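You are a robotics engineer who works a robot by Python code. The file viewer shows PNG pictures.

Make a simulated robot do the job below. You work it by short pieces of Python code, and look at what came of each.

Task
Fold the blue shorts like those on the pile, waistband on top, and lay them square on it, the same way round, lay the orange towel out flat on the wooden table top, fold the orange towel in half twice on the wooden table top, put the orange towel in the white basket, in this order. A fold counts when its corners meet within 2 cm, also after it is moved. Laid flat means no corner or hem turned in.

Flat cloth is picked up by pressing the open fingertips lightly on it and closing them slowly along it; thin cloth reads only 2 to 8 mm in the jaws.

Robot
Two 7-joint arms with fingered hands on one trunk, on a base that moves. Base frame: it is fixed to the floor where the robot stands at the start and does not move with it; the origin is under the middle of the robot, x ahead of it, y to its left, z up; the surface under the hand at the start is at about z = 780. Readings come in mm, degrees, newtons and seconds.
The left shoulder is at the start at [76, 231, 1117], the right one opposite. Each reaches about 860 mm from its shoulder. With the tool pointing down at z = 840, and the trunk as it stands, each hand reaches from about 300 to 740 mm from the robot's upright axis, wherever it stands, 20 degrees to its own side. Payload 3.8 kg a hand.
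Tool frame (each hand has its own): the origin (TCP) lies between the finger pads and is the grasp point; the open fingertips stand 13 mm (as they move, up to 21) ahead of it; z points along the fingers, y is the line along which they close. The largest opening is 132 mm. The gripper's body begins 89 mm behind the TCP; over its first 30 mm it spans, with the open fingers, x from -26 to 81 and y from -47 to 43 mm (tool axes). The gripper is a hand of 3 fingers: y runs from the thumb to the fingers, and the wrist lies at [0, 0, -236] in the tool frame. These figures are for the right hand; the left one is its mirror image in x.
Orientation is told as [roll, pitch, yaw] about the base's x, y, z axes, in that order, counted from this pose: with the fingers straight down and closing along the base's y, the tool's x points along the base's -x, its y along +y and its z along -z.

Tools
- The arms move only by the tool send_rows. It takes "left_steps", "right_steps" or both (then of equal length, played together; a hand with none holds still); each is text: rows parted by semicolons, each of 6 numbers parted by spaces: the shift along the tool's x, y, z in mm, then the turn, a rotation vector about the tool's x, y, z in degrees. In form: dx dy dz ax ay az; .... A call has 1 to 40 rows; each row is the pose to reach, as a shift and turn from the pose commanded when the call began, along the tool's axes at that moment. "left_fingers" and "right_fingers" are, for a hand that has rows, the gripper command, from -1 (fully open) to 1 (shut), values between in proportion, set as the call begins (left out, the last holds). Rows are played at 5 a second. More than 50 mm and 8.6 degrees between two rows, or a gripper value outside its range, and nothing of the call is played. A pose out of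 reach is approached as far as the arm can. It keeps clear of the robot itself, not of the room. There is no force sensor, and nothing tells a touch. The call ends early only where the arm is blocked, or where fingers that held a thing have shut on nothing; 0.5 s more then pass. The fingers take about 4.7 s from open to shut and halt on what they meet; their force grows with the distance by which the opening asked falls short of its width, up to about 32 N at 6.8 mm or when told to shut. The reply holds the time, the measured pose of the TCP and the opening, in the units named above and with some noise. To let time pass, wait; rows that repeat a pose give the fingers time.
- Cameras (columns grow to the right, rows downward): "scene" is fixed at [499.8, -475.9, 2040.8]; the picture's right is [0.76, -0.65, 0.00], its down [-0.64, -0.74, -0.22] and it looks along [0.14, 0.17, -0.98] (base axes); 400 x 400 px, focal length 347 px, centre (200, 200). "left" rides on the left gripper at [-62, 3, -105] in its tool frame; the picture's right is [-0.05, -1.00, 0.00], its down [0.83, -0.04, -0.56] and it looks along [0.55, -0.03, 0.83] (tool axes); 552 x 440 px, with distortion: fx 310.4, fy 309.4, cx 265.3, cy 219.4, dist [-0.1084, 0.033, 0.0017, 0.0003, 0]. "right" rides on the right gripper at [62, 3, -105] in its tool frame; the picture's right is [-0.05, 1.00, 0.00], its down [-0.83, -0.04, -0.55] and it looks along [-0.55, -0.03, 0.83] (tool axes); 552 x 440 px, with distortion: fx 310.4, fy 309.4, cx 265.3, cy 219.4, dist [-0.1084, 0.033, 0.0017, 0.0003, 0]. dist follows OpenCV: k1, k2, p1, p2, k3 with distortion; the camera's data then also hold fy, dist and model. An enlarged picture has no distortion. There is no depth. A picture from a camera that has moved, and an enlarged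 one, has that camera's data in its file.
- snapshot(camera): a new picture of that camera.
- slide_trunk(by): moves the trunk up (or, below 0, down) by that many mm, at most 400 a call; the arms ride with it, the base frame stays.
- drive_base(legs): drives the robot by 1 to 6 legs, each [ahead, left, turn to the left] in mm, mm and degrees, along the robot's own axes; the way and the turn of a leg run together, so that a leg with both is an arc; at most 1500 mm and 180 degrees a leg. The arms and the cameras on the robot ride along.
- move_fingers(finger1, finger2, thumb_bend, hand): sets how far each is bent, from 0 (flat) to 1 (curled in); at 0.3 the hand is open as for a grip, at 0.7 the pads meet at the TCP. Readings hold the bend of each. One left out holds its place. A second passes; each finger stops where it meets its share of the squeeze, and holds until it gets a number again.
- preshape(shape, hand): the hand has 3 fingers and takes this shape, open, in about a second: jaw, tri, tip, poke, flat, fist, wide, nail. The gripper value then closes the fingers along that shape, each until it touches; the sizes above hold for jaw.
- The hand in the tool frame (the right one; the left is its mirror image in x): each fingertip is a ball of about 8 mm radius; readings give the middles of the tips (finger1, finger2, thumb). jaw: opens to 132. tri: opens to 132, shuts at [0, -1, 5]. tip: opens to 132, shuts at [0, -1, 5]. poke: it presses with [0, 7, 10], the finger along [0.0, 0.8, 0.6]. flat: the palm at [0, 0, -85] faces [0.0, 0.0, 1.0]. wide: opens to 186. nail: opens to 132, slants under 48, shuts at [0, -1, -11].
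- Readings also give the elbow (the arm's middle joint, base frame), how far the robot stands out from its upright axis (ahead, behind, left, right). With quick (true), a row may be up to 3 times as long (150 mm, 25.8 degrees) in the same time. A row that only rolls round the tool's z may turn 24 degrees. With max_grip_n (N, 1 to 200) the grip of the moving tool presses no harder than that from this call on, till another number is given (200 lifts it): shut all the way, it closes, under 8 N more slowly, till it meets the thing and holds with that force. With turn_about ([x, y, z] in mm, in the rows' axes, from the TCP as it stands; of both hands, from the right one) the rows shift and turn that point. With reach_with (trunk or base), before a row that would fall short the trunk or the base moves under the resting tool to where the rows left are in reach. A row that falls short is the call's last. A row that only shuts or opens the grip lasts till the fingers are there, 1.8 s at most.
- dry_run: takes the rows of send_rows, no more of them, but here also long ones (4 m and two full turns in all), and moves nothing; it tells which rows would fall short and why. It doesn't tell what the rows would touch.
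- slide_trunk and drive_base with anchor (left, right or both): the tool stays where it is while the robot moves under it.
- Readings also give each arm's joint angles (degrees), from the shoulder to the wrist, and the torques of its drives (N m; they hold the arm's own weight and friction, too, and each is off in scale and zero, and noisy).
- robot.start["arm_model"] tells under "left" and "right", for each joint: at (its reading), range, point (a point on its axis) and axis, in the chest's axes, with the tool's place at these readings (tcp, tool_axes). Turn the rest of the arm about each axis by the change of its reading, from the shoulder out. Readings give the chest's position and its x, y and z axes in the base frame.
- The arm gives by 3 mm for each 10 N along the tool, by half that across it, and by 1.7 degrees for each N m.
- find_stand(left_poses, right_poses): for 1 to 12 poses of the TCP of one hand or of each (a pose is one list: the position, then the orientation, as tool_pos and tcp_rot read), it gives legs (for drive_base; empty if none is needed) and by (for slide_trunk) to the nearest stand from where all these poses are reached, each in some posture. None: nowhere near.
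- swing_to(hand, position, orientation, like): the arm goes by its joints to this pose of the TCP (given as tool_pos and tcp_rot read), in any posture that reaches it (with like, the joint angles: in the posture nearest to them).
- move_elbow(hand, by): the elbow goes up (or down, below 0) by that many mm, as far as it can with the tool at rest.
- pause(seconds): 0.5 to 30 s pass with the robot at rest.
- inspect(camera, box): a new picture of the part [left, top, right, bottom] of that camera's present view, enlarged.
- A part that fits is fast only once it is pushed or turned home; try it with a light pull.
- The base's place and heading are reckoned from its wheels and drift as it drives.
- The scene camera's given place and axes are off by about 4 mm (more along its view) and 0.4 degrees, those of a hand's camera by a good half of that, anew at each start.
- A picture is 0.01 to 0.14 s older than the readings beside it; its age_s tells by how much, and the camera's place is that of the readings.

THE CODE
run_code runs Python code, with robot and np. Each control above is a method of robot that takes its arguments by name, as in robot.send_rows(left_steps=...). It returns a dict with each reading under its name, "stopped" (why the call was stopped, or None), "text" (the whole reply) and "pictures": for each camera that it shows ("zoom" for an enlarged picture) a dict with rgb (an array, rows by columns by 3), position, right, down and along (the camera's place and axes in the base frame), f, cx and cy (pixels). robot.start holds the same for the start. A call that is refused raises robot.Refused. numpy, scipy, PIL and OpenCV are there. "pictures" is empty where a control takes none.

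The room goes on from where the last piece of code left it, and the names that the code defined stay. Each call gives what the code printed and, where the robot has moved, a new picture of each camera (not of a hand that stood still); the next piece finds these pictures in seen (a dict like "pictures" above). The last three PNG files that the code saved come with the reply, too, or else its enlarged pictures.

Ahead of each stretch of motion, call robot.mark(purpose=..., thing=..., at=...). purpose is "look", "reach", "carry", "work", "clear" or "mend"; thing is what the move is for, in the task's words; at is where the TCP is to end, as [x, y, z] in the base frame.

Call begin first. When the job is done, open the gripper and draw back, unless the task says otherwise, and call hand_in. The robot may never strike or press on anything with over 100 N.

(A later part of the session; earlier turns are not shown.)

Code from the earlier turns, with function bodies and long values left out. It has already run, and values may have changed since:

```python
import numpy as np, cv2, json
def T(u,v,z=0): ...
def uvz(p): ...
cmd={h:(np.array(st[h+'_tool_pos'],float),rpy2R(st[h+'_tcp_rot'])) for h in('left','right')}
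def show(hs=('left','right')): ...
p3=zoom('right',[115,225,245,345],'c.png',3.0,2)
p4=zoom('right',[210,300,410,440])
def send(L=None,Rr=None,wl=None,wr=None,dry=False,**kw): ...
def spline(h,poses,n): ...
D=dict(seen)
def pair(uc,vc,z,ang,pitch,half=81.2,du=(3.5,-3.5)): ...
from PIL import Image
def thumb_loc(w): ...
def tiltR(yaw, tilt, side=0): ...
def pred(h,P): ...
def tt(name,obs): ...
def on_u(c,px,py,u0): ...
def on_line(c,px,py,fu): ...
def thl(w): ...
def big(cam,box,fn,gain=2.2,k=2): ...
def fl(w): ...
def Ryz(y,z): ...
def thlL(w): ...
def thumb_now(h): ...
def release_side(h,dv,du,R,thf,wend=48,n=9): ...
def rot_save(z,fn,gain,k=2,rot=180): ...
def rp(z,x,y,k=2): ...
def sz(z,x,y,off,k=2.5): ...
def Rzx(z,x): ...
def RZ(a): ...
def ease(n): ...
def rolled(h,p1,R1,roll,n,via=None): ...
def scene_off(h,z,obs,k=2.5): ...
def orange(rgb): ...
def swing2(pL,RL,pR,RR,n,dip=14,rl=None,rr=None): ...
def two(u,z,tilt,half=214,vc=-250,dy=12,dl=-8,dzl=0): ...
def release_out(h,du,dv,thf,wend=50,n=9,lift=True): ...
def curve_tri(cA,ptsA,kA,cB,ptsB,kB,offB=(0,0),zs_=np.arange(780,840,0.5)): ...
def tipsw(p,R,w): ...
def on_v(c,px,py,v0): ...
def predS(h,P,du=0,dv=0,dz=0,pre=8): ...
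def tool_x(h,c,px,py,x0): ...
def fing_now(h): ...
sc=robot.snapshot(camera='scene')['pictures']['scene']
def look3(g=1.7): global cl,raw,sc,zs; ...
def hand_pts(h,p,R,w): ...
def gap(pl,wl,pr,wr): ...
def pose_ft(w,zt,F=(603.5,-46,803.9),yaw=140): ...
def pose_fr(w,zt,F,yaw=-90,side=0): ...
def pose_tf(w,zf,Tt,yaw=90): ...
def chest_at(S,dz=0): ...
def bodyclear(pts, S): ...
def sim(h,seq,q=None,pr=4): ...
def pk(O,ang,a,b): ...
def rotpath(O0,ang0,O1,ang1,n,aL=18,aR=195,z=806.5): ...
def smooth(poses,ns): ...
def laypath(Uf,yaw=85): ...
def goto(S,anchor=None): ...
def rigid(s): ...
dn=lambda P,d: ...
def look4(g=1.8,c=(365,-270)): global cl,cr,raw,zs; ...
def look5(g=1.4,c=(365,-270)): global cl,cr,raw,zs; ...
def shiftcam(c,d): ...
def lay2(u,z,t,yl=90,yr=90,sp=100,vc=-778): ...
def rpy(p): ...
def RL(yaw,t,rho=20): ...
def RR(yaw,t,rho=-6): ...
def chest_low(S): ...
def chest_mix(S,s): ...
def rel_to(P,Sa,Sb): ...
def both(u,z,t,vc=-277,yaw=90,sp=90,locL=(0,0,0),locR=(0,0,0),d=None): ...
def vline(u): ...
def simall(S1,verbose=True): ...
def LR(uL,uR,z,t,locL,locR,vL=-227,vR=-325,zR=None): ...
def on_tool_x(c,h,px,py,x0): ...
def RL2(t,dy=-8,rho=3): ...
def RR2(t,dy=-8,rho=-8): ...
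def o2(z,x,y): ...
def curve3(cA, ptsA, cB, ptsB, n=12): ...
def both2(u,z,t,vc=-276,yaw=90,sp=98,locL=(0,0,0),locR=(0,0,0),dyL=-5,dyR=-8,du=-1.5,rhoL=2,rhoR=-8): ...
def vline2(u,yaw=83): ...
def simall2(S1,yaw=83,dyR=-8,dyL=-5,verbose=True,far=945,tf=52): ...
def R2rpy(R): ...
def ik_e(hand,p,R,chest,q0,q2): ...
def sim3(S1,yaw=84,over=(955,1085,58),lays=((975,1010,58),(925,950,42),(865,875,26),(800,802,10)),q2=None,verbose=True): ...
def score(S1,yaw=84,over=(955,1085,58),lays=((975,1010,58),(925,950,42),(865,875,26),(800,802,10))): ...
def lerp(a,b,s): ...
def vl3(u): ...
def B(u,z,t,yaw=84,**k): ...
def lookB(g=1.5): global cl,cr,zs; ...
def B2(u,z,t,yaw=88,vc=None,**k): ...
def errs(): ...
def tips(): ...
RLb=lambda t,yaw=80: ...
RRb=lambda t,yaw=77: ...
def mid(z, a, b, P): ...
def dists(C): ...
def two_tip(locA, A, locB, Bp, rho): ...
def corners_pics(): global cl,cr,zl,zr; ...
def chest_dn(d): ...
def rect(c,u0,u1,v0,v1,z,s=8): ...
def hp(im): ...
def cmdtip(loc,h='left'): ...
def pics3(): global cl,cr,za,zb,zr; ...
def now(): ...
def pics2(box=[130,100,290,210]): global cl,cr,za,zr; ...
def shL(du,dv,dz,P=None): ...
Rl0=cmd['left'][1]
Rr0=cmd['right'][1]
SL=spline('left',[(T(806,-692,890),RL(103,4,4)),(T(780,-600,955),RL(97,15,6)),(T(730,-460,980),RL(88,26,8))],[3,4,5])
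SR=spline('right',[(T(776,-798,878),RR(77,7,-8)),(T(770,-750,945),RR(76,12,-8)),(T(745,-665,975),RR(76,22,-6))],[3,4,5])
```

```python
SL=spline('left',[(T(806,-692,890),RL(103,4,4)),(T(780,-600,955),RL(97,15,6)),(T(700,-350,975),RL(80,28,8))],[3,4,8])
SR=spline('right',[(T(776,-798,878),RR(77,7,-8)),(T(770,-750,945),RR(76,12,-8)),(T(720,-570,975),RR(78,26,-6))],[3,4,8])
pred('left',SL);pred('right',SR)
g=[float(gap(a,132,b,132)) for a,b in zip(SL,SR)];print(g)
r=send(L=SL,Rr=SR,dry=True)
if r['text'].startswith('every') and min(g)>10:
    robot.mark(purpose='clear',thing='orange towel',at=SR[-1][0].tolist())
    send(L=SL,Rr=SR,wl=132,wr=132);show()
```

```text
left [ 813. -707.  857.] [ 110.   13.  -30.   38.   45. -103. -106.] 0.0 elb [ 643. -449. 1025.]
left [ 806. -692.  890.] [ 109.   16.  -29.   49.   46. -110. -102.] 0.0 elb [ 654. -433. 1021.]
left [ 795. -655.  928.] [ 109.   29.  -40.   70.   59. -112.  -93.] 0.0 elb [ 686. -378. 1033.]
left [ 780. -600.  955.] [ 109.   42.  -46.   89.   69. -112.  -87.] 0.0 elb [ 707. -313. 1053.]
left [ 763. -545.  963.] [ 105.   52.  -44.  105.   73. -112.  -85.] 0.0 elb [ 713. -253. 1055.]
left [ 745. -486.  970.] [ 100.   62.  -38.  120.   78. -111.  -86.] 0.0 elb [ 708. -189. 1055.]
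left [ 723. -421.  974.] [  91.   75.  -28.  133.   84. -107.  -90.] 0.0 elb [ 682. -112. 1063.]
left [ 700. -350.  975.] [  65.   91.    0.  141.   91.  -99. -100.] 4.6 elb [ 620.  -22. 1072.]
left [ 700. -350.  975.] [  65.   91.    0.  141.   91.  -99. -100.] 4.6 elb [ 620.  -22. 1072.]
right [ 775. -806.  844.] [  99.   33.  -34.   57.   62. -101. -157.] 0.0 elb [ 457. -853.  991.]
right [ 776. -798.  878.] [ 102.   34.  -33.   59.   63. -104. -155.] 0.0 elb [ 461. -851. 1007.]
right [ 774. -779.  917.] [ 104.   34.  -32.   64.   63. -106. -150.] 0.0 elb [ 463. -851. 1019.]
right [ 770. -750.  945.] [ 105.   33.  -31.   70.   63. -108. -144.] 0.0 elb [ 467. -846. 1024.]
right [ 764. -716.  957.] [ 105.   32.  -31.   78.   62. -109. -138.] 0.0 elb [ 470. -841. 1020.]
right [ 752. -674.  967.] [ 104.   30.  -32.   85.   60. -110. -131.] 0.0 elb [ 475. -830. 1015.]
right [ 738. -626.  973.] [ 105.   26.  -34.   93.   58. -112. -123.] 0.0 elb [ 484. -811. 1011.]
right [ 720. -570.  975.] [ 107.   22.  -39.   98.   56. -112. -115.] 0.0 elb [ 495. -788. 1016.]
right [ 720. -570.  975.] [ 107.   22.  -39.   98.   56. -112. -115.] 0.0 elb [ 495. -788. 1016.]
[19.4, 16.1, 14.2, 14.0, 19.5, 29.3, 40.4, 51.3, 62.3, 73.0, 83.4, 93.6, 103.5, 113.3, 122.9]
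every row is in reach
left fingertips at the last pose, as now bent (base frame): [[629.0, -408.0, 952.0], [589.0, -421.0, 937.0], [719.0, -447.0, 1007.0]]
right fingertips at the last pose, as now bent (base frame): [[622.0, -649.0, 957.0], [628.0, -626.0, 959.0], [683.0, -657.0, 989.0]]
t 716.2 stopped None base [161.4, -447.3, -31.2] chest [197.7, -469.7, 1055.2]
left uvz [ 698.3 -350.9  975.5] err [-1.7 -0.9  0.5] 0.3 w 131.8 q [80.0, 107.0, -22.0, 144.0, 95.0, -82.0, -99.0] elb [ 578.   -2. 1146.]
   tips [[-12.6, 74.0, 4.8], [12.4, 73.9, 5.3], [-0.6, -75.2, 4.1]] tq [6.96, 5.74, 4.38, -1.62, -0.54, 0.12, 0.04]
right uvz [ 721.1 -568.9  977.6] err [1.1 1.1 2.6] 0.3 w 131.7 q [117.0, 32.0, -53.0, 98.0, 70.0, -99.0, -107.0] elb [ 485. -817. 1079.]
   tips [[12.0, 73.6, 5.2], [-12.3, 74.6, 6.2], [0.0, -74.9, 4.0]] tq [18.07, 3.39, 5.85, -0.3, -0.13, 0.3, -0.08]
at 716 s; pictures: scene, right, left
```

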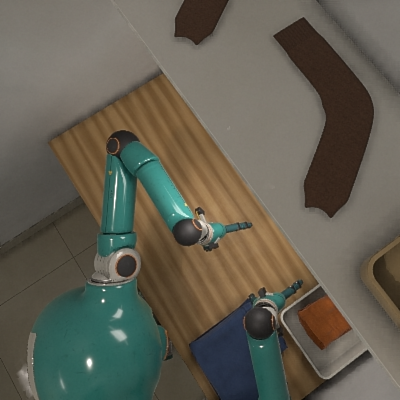

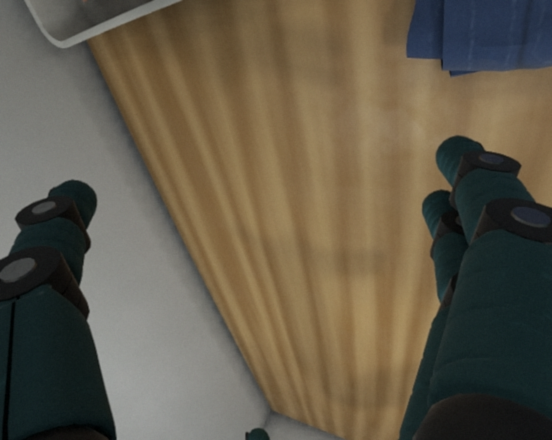

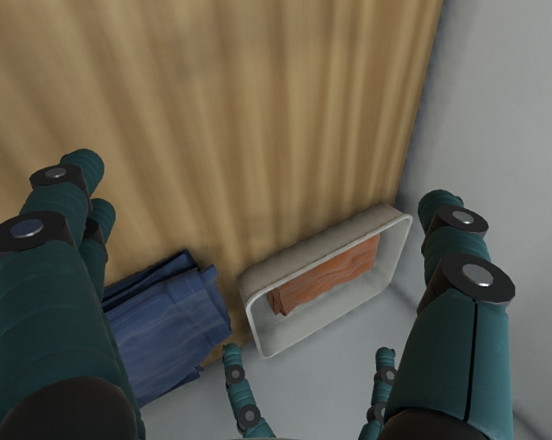

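```python
z1=big('left',[85,225,265,410],'a.png',gain=1.8,k=2)
z2=big('left',[225,195,425,365],'b.png',gain=1.6,k=2)
z3=big('scene',[180,260,380,400],'c.png',gain=1.6,k=2);now()
```

```text
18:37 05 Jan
at 716 s; pictures: a.png, b.png, c.png
```

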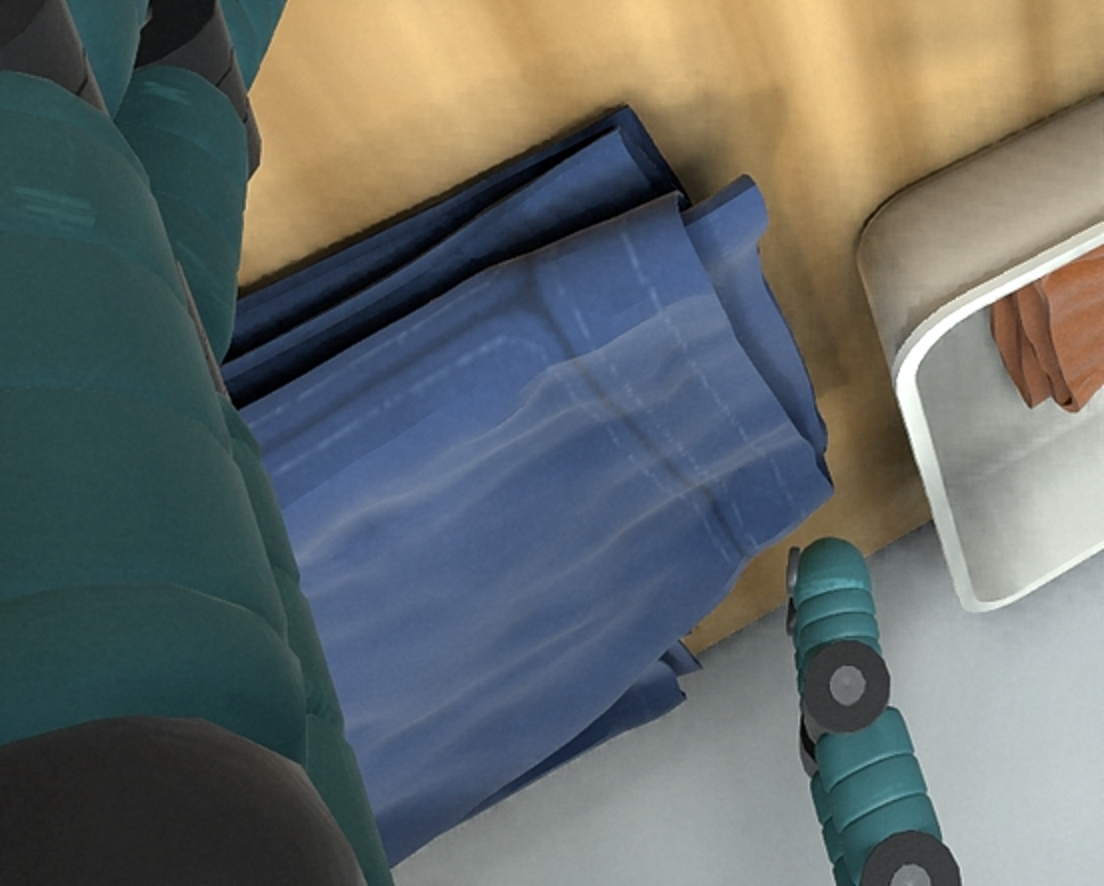

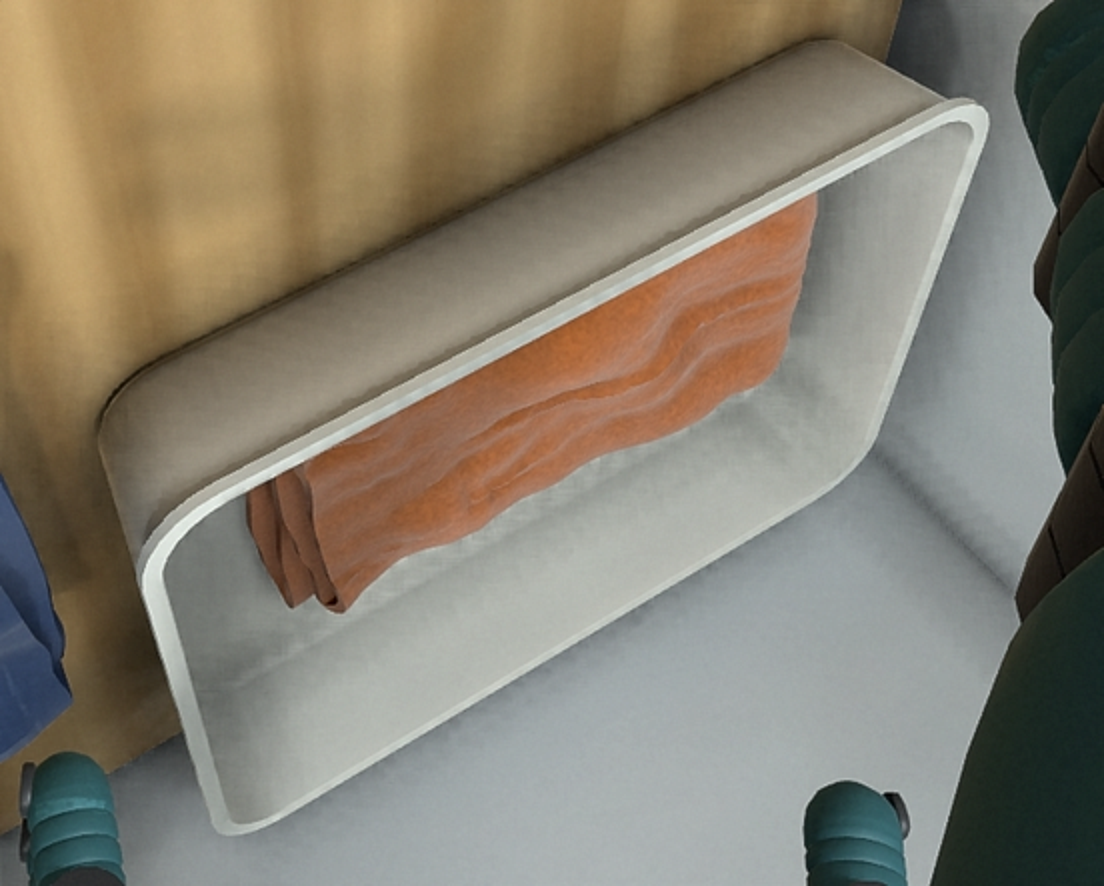

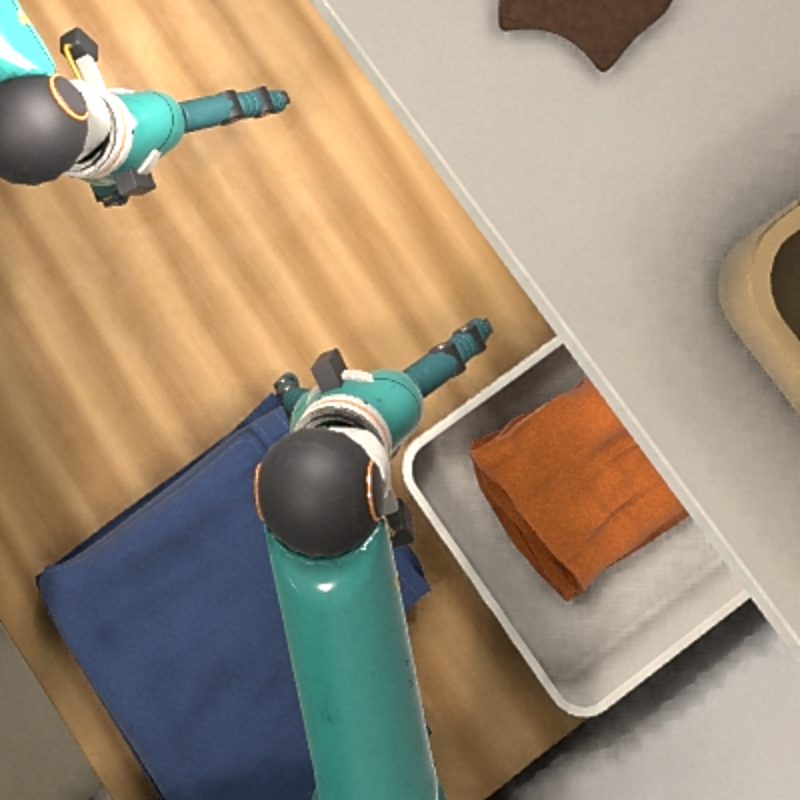

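```python
z4=big('right',[385,5,505,100],'c.png',gain=2.4,k=2)
z5=big('left',[170,235,245,300],'a.png',gain=2.4,k=2)
cl=robot.snapshot(camera='left')['pictures']['left'];cr=robot.snapshot(camera='right')['pictures']['right']
print(uvz(cl['position']).round(),uvz(cr['position']).round())
```

```text
[ 664. -268. 1057.] [ 662. -630. 1064.]
at 716 s; pictures: c.png, a.png
```

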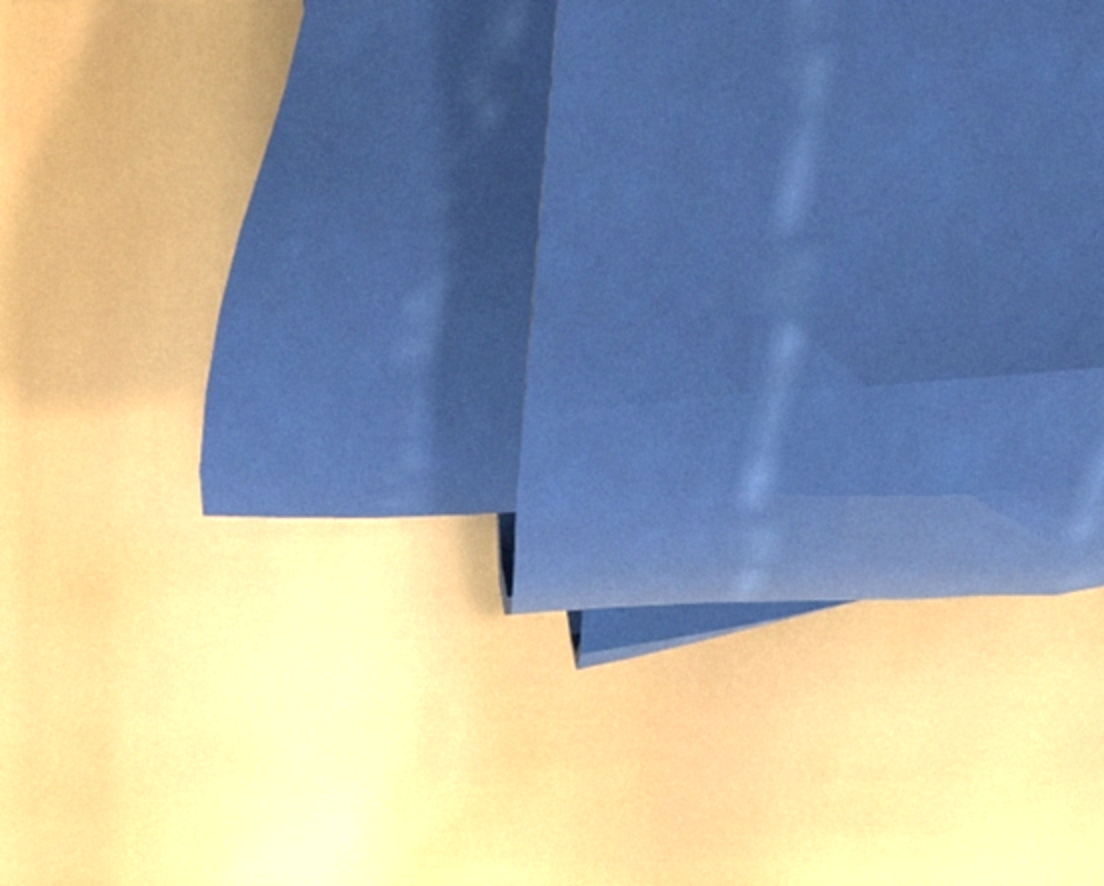

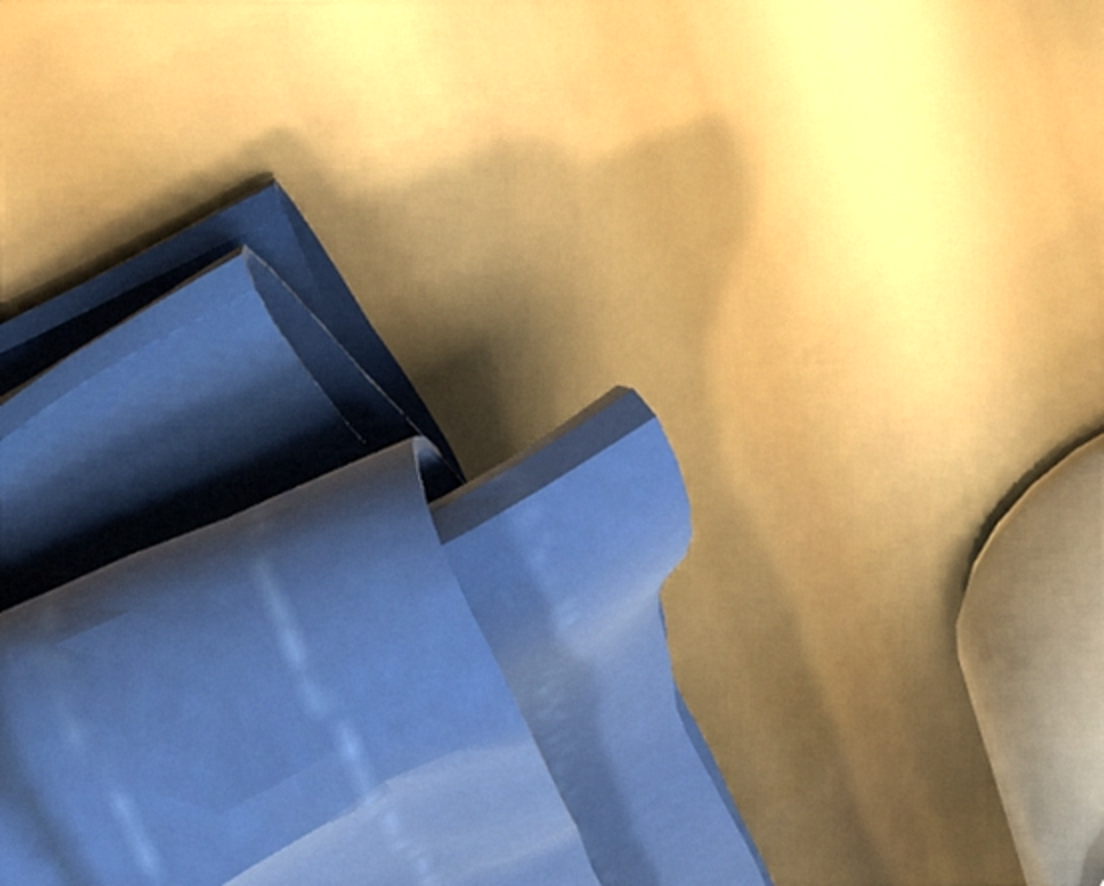

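```python
A_=tt('top corner',[o2(z4,510,610),o2(z5,417,440)])
B_=tt('under corner',[o2(z4,204,514),o2(z5,626,388)])
B2=tt('under corner b',[o2(z4,201,470),o2(z5,655,418)])
C_=tt('pile',[o2(z4,580,665),o2(z5,245,247)])
D_=tt('pile2',[o2(z4,580,665),o2(z5,274,177)])
print(np.linalg.norm((A_-B_)[:2]),np.linalg.norm(A_-B_))
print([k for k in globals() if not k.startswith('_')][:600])
```

```text
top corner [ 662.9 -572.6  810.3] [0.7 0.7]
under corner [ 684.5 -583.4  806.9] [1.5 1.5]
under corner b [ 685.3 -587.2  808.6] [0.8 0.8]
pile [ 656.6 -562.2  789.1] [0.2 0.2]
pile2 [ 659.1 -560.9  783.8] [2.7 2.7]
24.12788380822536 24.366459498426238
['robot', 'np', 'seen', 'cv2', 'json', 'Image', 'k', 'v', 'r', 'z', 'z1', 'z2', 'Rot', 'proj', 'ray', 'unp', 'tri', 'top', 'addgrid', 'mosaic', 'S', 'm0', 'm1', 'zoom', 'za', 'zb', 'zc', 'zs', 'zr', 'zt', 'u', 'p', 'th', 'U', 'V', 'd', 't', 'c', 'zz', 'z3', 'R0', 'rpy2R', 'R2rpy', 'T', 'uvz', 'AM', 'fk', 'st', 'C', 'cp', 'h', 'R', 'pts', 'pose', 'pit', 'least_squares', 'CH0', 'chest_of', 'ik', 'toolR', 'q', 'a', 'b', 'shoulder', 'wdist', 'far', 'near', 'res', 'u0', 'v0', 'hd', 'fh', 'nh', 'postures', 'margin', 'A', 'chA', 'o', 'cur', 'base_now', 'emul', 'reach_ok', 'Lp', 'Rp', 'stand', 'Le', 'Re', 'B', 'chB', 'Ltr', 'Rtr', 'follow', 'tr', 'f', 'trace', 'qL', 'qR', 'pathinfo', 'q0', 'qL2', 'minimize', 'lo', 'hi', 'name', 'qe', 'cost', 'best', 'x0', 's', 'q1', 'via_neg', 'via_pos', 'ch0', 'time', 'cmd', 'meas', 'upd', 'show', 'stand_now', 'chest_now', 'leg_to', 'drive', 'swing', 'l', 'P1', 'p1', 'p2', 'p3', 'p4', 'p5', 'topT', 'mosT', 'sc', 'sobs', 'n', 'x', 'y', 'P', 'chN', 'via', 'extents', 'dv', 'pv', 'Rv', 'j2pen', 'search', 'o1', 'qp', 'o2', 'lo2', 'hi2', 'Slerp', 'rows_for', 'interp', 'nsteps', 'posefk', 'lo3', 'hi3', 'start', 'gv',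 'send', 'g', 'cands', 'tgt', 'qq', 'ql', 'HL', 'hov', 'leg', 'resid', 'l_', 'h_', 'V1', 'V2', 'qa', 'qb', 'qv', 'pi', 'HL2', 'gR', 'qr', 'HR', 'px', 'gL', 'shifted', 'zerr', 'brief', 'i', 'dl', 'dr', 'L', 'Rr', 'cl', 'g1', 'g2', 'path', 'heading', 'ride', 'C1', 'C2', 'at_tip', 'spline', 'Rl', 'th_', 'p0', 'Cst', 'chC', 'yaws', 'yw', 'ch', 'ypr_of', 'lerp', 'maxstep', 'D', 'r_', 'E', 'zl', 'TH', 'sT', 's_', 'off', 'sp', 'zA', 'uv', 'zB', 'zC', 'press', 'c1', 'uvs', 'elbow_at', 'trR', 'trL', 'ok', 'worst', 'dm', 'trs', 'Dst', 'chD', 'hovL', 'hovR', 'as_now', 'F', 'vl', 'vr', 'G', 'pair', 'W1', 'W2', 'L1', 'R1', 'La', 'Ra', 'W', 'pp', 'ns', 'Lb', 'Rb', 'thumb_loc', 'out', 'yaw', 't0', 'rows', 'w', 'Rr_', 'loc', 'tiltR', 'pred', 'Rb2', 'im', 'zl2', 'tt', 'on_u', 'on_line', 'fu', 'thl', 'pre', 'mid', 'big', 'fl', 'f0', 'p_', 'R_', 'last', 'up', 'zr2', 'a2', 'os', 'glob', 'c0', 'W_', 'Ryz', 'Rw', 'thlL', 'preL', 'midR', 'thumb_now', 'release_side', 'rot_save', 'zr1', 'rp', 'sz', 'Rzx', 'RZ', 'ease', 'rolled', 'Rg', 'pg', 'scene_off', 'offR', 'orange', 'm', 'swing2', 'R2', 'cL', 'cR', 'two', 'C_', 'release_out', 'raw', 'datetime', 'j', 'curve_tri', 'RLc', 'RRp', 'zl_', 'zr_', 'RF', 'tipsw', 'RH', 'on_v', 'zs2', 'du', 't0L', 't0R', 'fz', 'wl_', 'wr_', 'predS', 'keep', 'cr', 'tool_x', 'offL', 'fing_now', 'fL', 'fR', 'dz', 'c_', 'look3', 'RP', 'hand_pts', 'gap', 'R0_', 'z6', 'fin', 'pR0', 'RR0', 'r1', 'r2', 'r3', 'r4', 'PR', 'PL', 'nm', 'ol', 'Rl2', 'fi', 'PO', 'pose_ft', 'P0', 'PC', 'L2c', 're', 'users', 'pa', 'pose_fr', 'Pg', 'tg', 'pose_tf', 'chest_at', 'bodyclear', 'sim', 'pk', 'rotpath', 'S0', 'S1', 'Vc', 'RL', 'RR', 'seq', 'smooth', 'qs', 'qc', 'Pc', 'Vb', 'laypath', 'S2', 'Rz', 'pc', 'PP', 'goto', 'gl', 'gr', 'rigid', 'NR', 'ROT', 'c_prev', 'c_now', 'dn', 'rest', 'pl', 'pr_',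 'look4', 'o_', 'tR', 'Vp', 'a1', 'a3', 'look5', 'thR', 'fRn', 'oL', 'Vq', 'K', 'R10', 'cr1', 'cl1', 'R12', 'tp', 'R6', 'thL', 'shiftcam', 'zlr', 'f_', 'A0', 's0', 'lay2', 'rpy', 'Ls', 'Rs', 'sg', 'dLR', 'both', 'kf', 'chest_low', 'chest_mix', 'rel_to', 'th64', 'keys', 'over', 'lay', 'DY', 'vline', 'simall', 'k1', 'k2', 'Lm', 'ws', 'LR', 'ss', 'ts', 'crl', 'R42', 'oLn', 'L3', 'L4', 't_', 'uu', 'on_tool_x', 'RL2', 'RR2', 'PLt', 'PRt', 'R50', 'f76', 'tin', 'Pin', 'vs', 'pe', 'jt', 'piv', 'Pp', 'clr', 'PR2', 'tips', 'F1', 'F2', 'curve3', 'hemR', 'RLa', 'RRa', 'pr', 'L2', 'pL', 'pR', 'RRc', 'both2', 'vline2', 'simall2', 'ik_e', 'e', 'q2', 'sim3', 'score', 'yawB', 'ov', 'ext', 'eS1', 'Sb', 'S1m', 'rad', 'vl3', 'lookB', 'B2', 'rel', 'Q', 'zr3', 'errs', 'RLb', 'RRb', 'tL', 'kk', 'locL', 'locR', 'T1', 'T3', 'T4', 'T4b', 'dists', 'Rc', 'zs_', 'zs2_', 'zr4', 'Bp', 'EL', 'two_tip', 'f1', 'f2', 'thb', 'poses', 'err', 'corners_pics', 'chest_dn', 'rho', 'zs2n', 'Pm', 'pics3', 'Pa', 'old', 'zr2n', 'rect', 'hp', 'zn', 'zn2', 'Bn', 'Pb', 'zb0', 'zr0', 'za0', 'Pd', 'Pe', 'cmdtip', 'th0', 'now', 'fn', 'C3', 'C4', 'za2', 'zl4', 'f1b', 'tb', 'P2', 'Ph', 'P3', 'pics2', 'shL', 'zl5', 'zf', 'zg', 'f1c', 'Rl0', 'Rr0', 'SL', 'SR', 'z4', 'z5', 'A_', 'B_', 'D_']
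at 716 s; pictures: none, as the robot has not moved
```

```python
import os,time as _t
for f_n in sorted(os.listdir('.'),key=os.path.getmtime): print(f_n,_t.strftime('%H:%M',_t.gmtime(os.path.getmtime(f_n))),end=' | ')
print()
def ispic(x): return isinstance(x,dict) and 'rgb' in x
for k_,v_ in list(globals().items()):
    if ispic(v_):
        p_=uvz(v_['position']);al=uvz(np.array(v_['along']));d_=(810-p_[2])/al[2] if al[2]<-0.05 else np.nan
        print(k_,v_['rgb'].shape[:2],round(v_['f']),p_.round().tolist(),'looks at',(p_+al*d_).round().tolist())
    elif isinstance(v_,(list,tuple)) and len(v_) and ispic(v_[0]): print(k_,'list',len(v_))
    elif isinstance(v_,dict) and any(ispic(x) for x in v_.values()): print(k_,'dict',list(v_))
```

```text
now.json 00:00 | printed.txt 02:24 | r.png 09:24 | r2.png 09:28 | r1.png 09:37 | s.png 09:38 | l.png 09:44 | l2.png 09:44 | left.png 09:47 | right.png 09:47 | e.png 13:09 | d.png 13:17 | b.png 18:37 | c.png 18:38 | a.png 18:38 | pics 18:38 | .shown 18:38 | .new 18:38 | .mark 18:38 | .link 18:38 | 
seen dict ['scene', 'right', 'left']
z1 (443, 552) 693 [664.0, -268.0, 1057.0] looks at [763.0, -544.0, 810.0]
z2 (443, 552) 771 [664.0, -268.0, 1057.0] looks at [763.0, -544.0, 810.0]
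za (443, 552) 1032 [793.0, -643.0, 940.0] looks at [823.0, -740.0, 810.0]
zb (443, 552) 978 [805.0, -631.0, 897.0] looks at [808.0, -709.0, 810.0]
zc (443, 552) 881 [527.0, 208.0, 1204.0] looks at [268.0, 164.0, 810.0]
zs (400, 400) 1323 [550.0, -416.0, 2041.0] looks at [708.0, -185.0, 810.0]
zr (443, 552) 1378 [744.0, -878.0, 923.0] looks at [784.0, -782.0, 810.0]
c (440, 552) 310 [812.0, -881.0, 969.0] looks at [946.0, -741.0, 810.0]
zz (400, 400) 4630 [550.0, -416.0, 2041.0] looks at [708.0, -185.0, 810.0]
z3 (400, 400) 695 [550.0, -416.0, 2041.0] looks at [708.0, -185.0, 810.0]
p3 (443, 552) 1096 [259.0, -493.0, 1160.0] looks at [454.0, -626.0, 810.0]
p4 (443, 552) 805 [259.0, -493.0, 1160.0] looks at [454.0, -626.0, 810.0]
p5 (443, 552) 869 [692.0, -274.0, 1204.0] looks at [460.0, -151.0, 810.0]
sc (400, 400) 347 [550.0, -416.0, 2041.0] looks at [708.0, -185.0, 810.0]
HL (440, 552) 310 [832.0, -48.0, 1075.0] looks at [743.0, -3.0, 810.0]
HL2 (440, 552) 310 [931.0, 54.0, 1018.0] looks at [873.0, 73.0, 810.0]
HR (440, 552) 310 [394.0, -45.0, 1005.0] looks at [523.0, -52.0, 810.0]
cl (440, 552) 310 [664.0, -268.0, 1057.0] looks at [763.0, -544.0, 810.0]
D dict ['scene', 'right', 'left']
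zl (443, 552) 1368 [780.0, -643.0, 930.0] looks at [782.0, -732.0, 810.0]
zA (443, 552) 1457 [781.0, -481.0, 911.0] looks at [766.0, -413.0, 810.0]
zB (443, 552) 830 [753.0, -464.0, 972.0] looks at [731.0, -356.0, 810.0]
zC (443, 552) 949 [774.0, -478.0, 910.0] looks at [760.0, -411.0, 810.0]
c1 (440, 552) 310 [259.0, -493.0, 1160.0] looks at [454.0, -626.0, 810.0]
G dict ['left', 'right']
zl2 (443, 552) 1651 [780.0, -643.0, 930.0] looks at [782.0, -732.0, 810.0]
zr2 (443, 552) 1915 [744.0, -878.0, 923.0] looks at [784.0, -782.0, 810.0]
zr1 (443, 552) 654 [653.0, -283.0, 1027.0] looks at [501.0, -159.0, 810.0]
cL (440, 552) 310 [831.0, -79.0, 1153.0] looks at [1419.0, 221.0, 810.0]
cR (440, 552) 310 [839.0, -421.0, 1154.0] looks at [1439.0, -723.0, 810.0]
zs2 (400, 400) 1158 [550.0, -416.0, 2041.0] looks at [708.0, -185.0, 810.0]
cr (440, 552) 310 [662.0, -630.0, 1064.0] looks at [846.0, -425.0, 810.0]
z6 (400, 400) 4961 [550.0, -416.0, 2041.0] looks at [708.0, -185.0, 810.0]
c_prev (440, 552) 310 [565.0, 71.0, 914.0] looks at [566.0, 1.0, 810.0]
c_now (440, 552) 310 [322.0, -273.0, 911.0] looks at [390.0, -272.0, 810.0]
cr1 (440, 552) 310 [368.0, -335.0, 910.0] looks at [389.0, -266.0, 810.0]
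cl1 (440, 552) 310 [329.0, -79.0, 953.0] looks at [436.0, -149.0, 810.0]
zlr (443, 552) 1440 [352.0, -105.0, 944.0] looks at [451.0, -170.0, 810.0]
crl (440, 552) 310 [253.0, -384.0, 838.0] looks at [289.0, -352.0, 810.0]
clr (440, 552) 310 [279.0, -159.0, 871.0] looks at [341.0, -230.0, 810.0]
zr3 (443, 552) 282 [744.0, -877.0, 923.0] looks at [784.0, -782.0, 810.0]
zs_ (443, 552) 813 [780.0, -643.0, 930.0] looks at [782.0, -732.0, 810.0]
zs2_ (443, 552) 866 [780.0, -643.0, 930.0] looks at [782.0, -732.0, 810.0]
zr4 (443, 552) 571 [744.0, -877.0, 923.0] looks at [784.0, -782.0, 810.0]
zs2n (400, 400) 1158 [550.0, -416.0, 2041.0] looks at [708.0, -185.0, 810.0]
old (440, 552) 310 [744.0, -877.0, 923.0] looks at [784.0, -782.0, 810.0]
zr2n (443, 552) 1165 [744.0, -877.0, 923.0] looks at [784.0, -782.0, 810.0]
zn (443, 552) 1034 [810.0, -627.0, 902.0] looks at [815.0, -691.0, 810.0]
zn2 (443, 552) 1321 [810.0, -627.0, 902.0] looks at [815.0, -691.0, 810.0]
zb0 (443, 552) 986 [819.0, -628.0, 904.0] looks at [818.0, -695.0, 810.0]
zr0 (443, 552) 1369 [744.0, -877.0, 924.0] looks at [783.0, -782.0, 810.0]
za0 (443, 552) 922 [811.0, -631.0, 901.0] looks at [818.0, -696.0, 810.0]
za2 (443, 552) 2557 [793.0, -643.0, 940.0] looks at [823.0, -740.0, 810.0]
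zl4 (443, 552) 416 [790.0, -646.0, 937.0] looks at [824.0, -732.0, 810.0]
zl5 (443, 552) 688 [790.0, -646.0, 937.0] looks at [824.0, -732.0, 810.0]
zf (443, 552) 2031 [793.0, -643.0, 940.0] looks at [822.0, -739.0, 810.0]
zg (443, 552) 1172 [744.0, -877.0, 923.0] looks at [784.0, -782.0, 810.0]
z4 (443, 552) 1223 [662.0, -630.0, 1064.0] looks at [846.0, -425.0, 810.0]
z5 (443, 552) 2066 [664.0, -268.0, 1057.0] looks at [763.0, -544.0, 810.0]
at 716 s; pictures: none, as the robot has not moved
```

```python
def sv(z,fn,g=2.0,k=2):
    im=Image.fromarray(np.clip(z['rgb']*float(g),0,255).astype(np.uint8));im.resize((int(im.width*k),int(im.height*k)),Image.BICUBIC).save(fn)
sv(p3,'a.png');sv(p4,'b.png')
Image.fromarray(np.hstack([robot.start['pictures']['scene']['rgb'][280:400,170:330],sc['rgb'][280:400,170:330],D['scene']['rgb'][280:400,170:330]])).resize((1440,360),Image.BICUBIC).point(lambda x:min(255,int(x*1.8))).save('c.png')
```

```text
at 716 s; pictures: a.png, b.png, c.png
```

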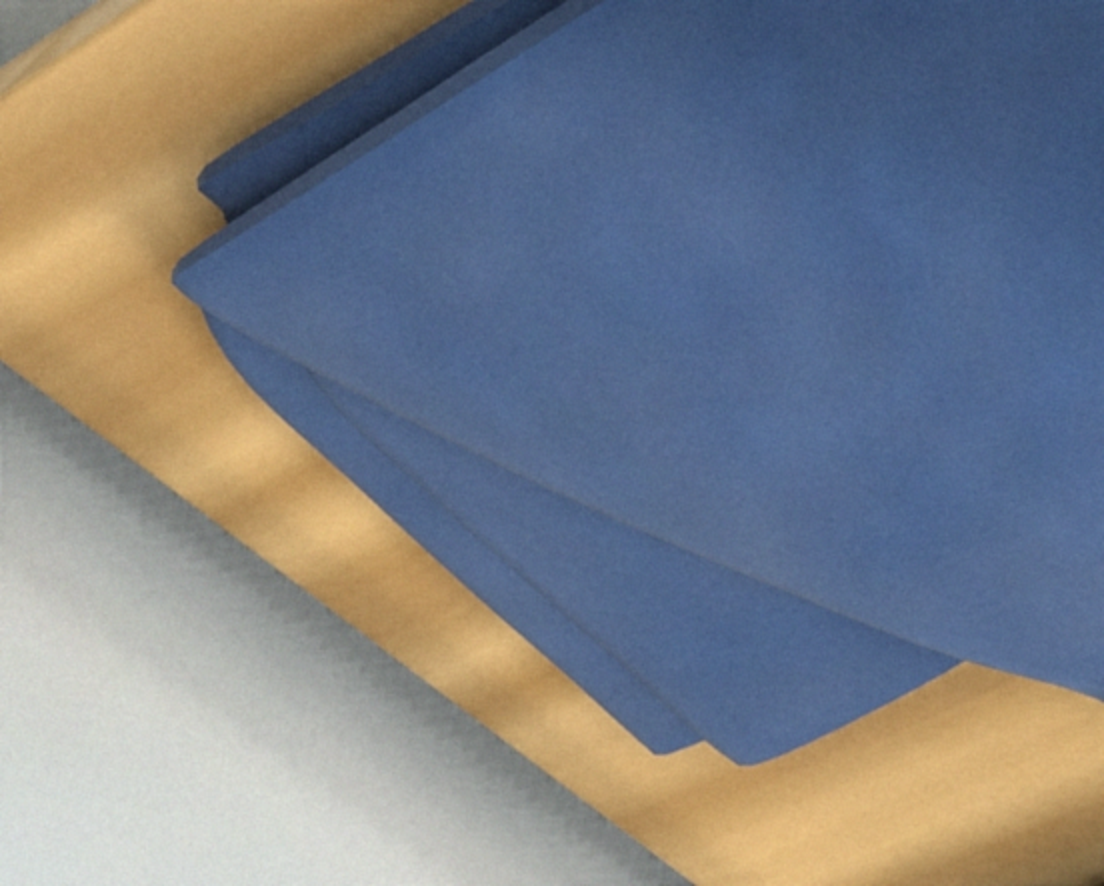

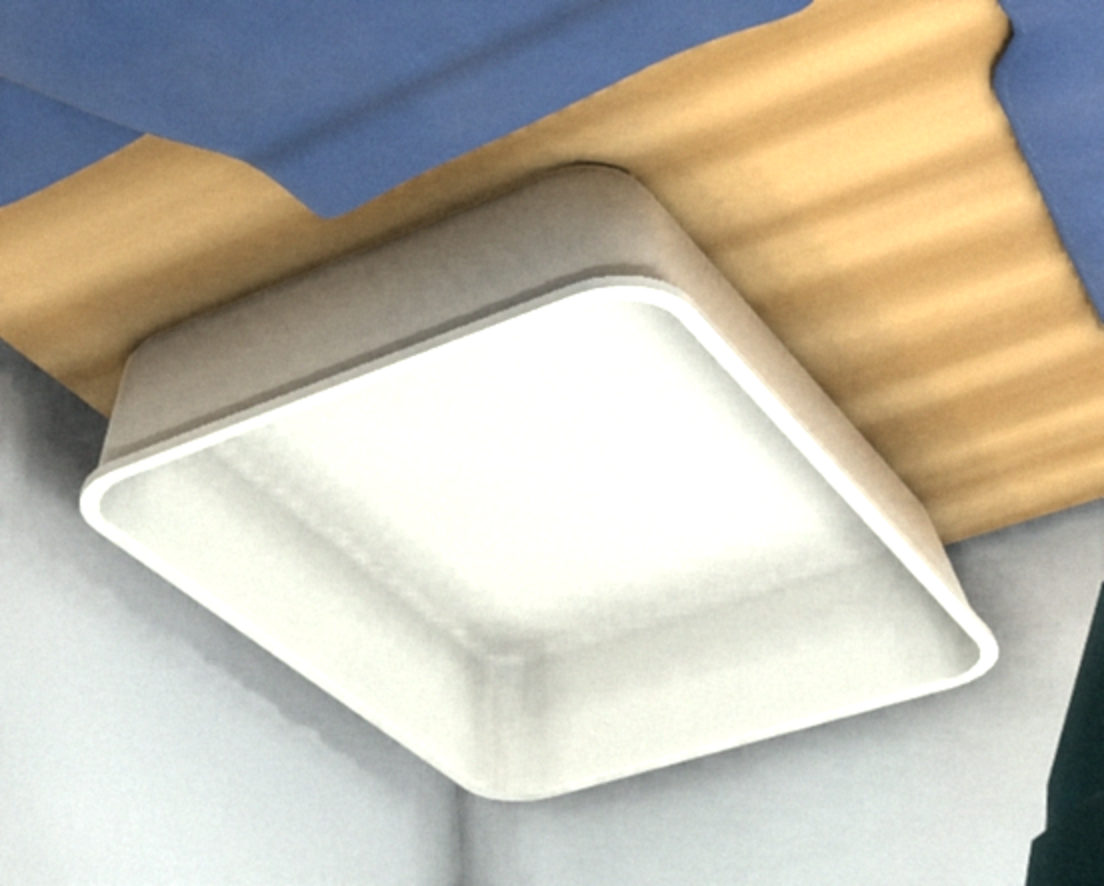

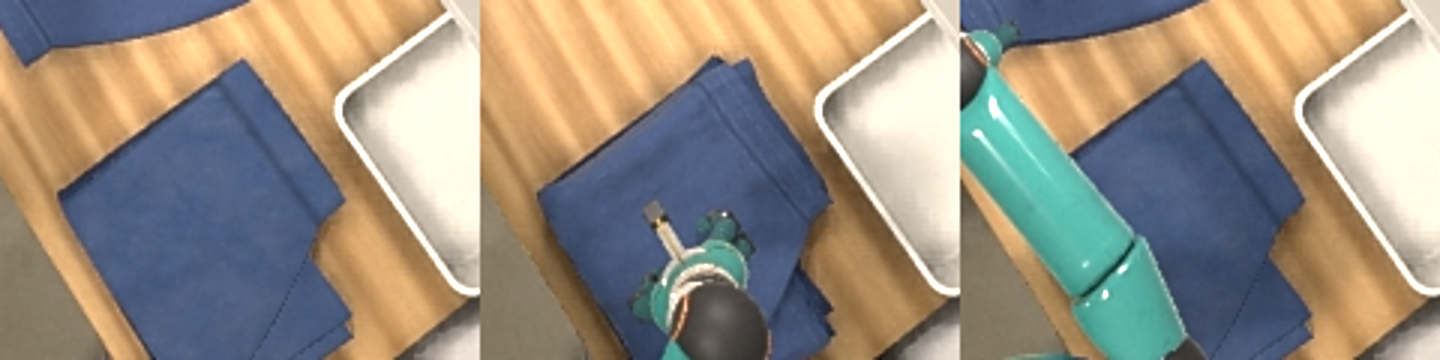

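```python
s0_=robot.start['pictures']['scene']['rgb'];sn=robot.snapshot(camera='scene')['pictures']['scene']['rgb']
Image.fromarray(s0_[130:400,90:360]).resize((1080,1080),Image.BICUBIC).point(lambda x:min(255,int(x*2.0))).save('a.png')
Image.fromarray(np.hstack([sc['rgb'][280:400,170:330],sn[280:400,170:330]])).resize((1280,480),Image.BICUBIC).point(lambda x:min(255,int(x*1.8))).save('c.png')
z1=big('left',[170,300,250,400],'b.png',gain=2.4,k=2)
```

```text
at 716 s; pictures: a.png, c.png, b.png
```

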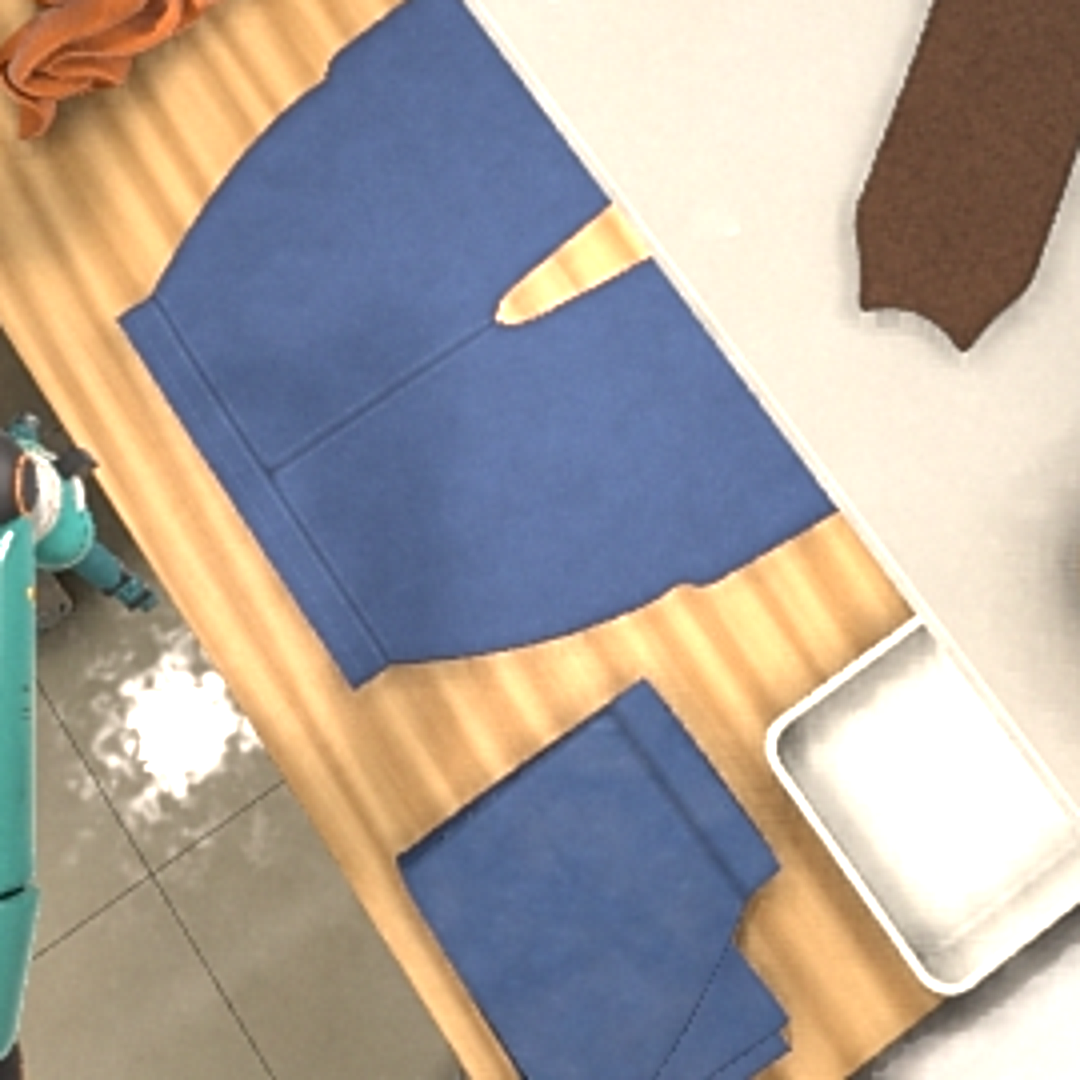

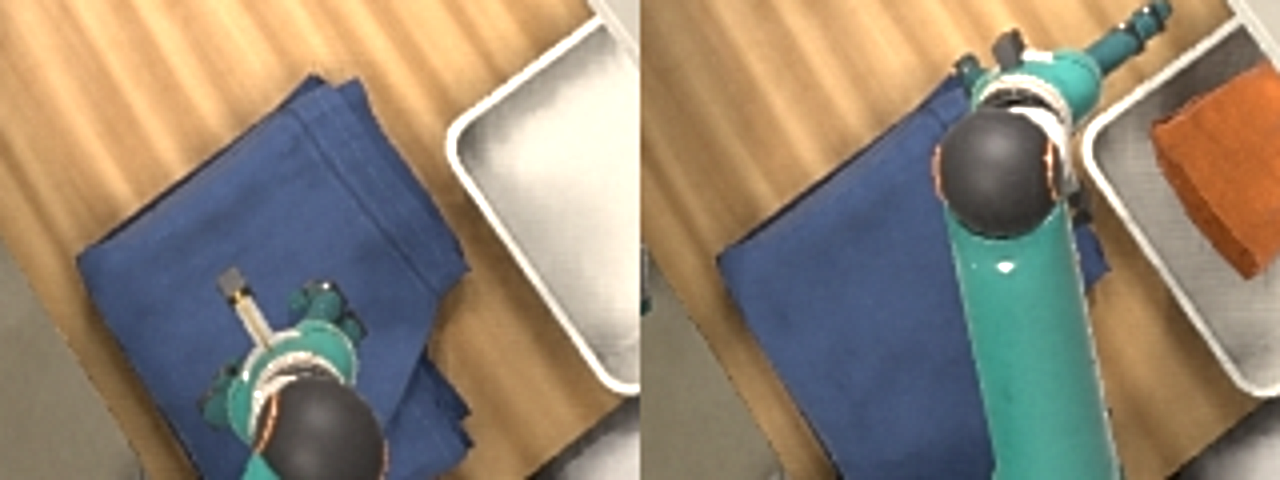

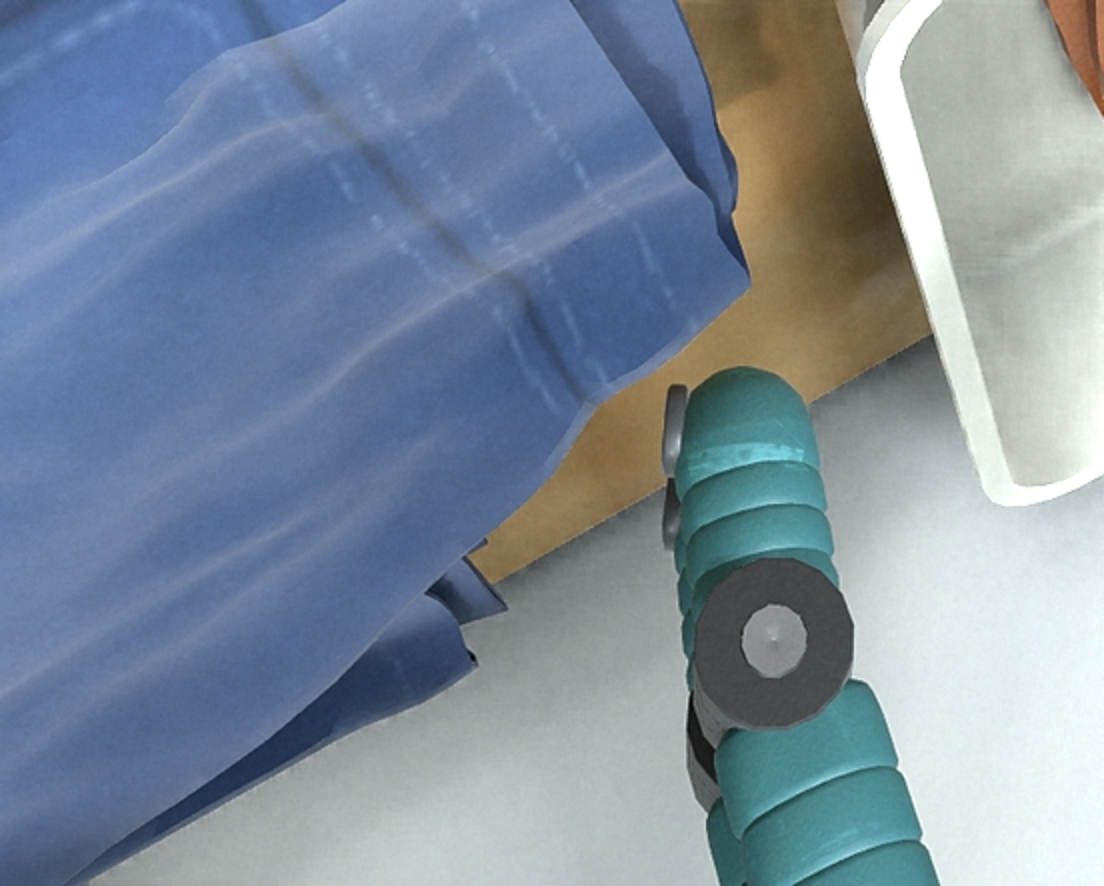

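Request:
hand_in()

```text
Handed in.
```

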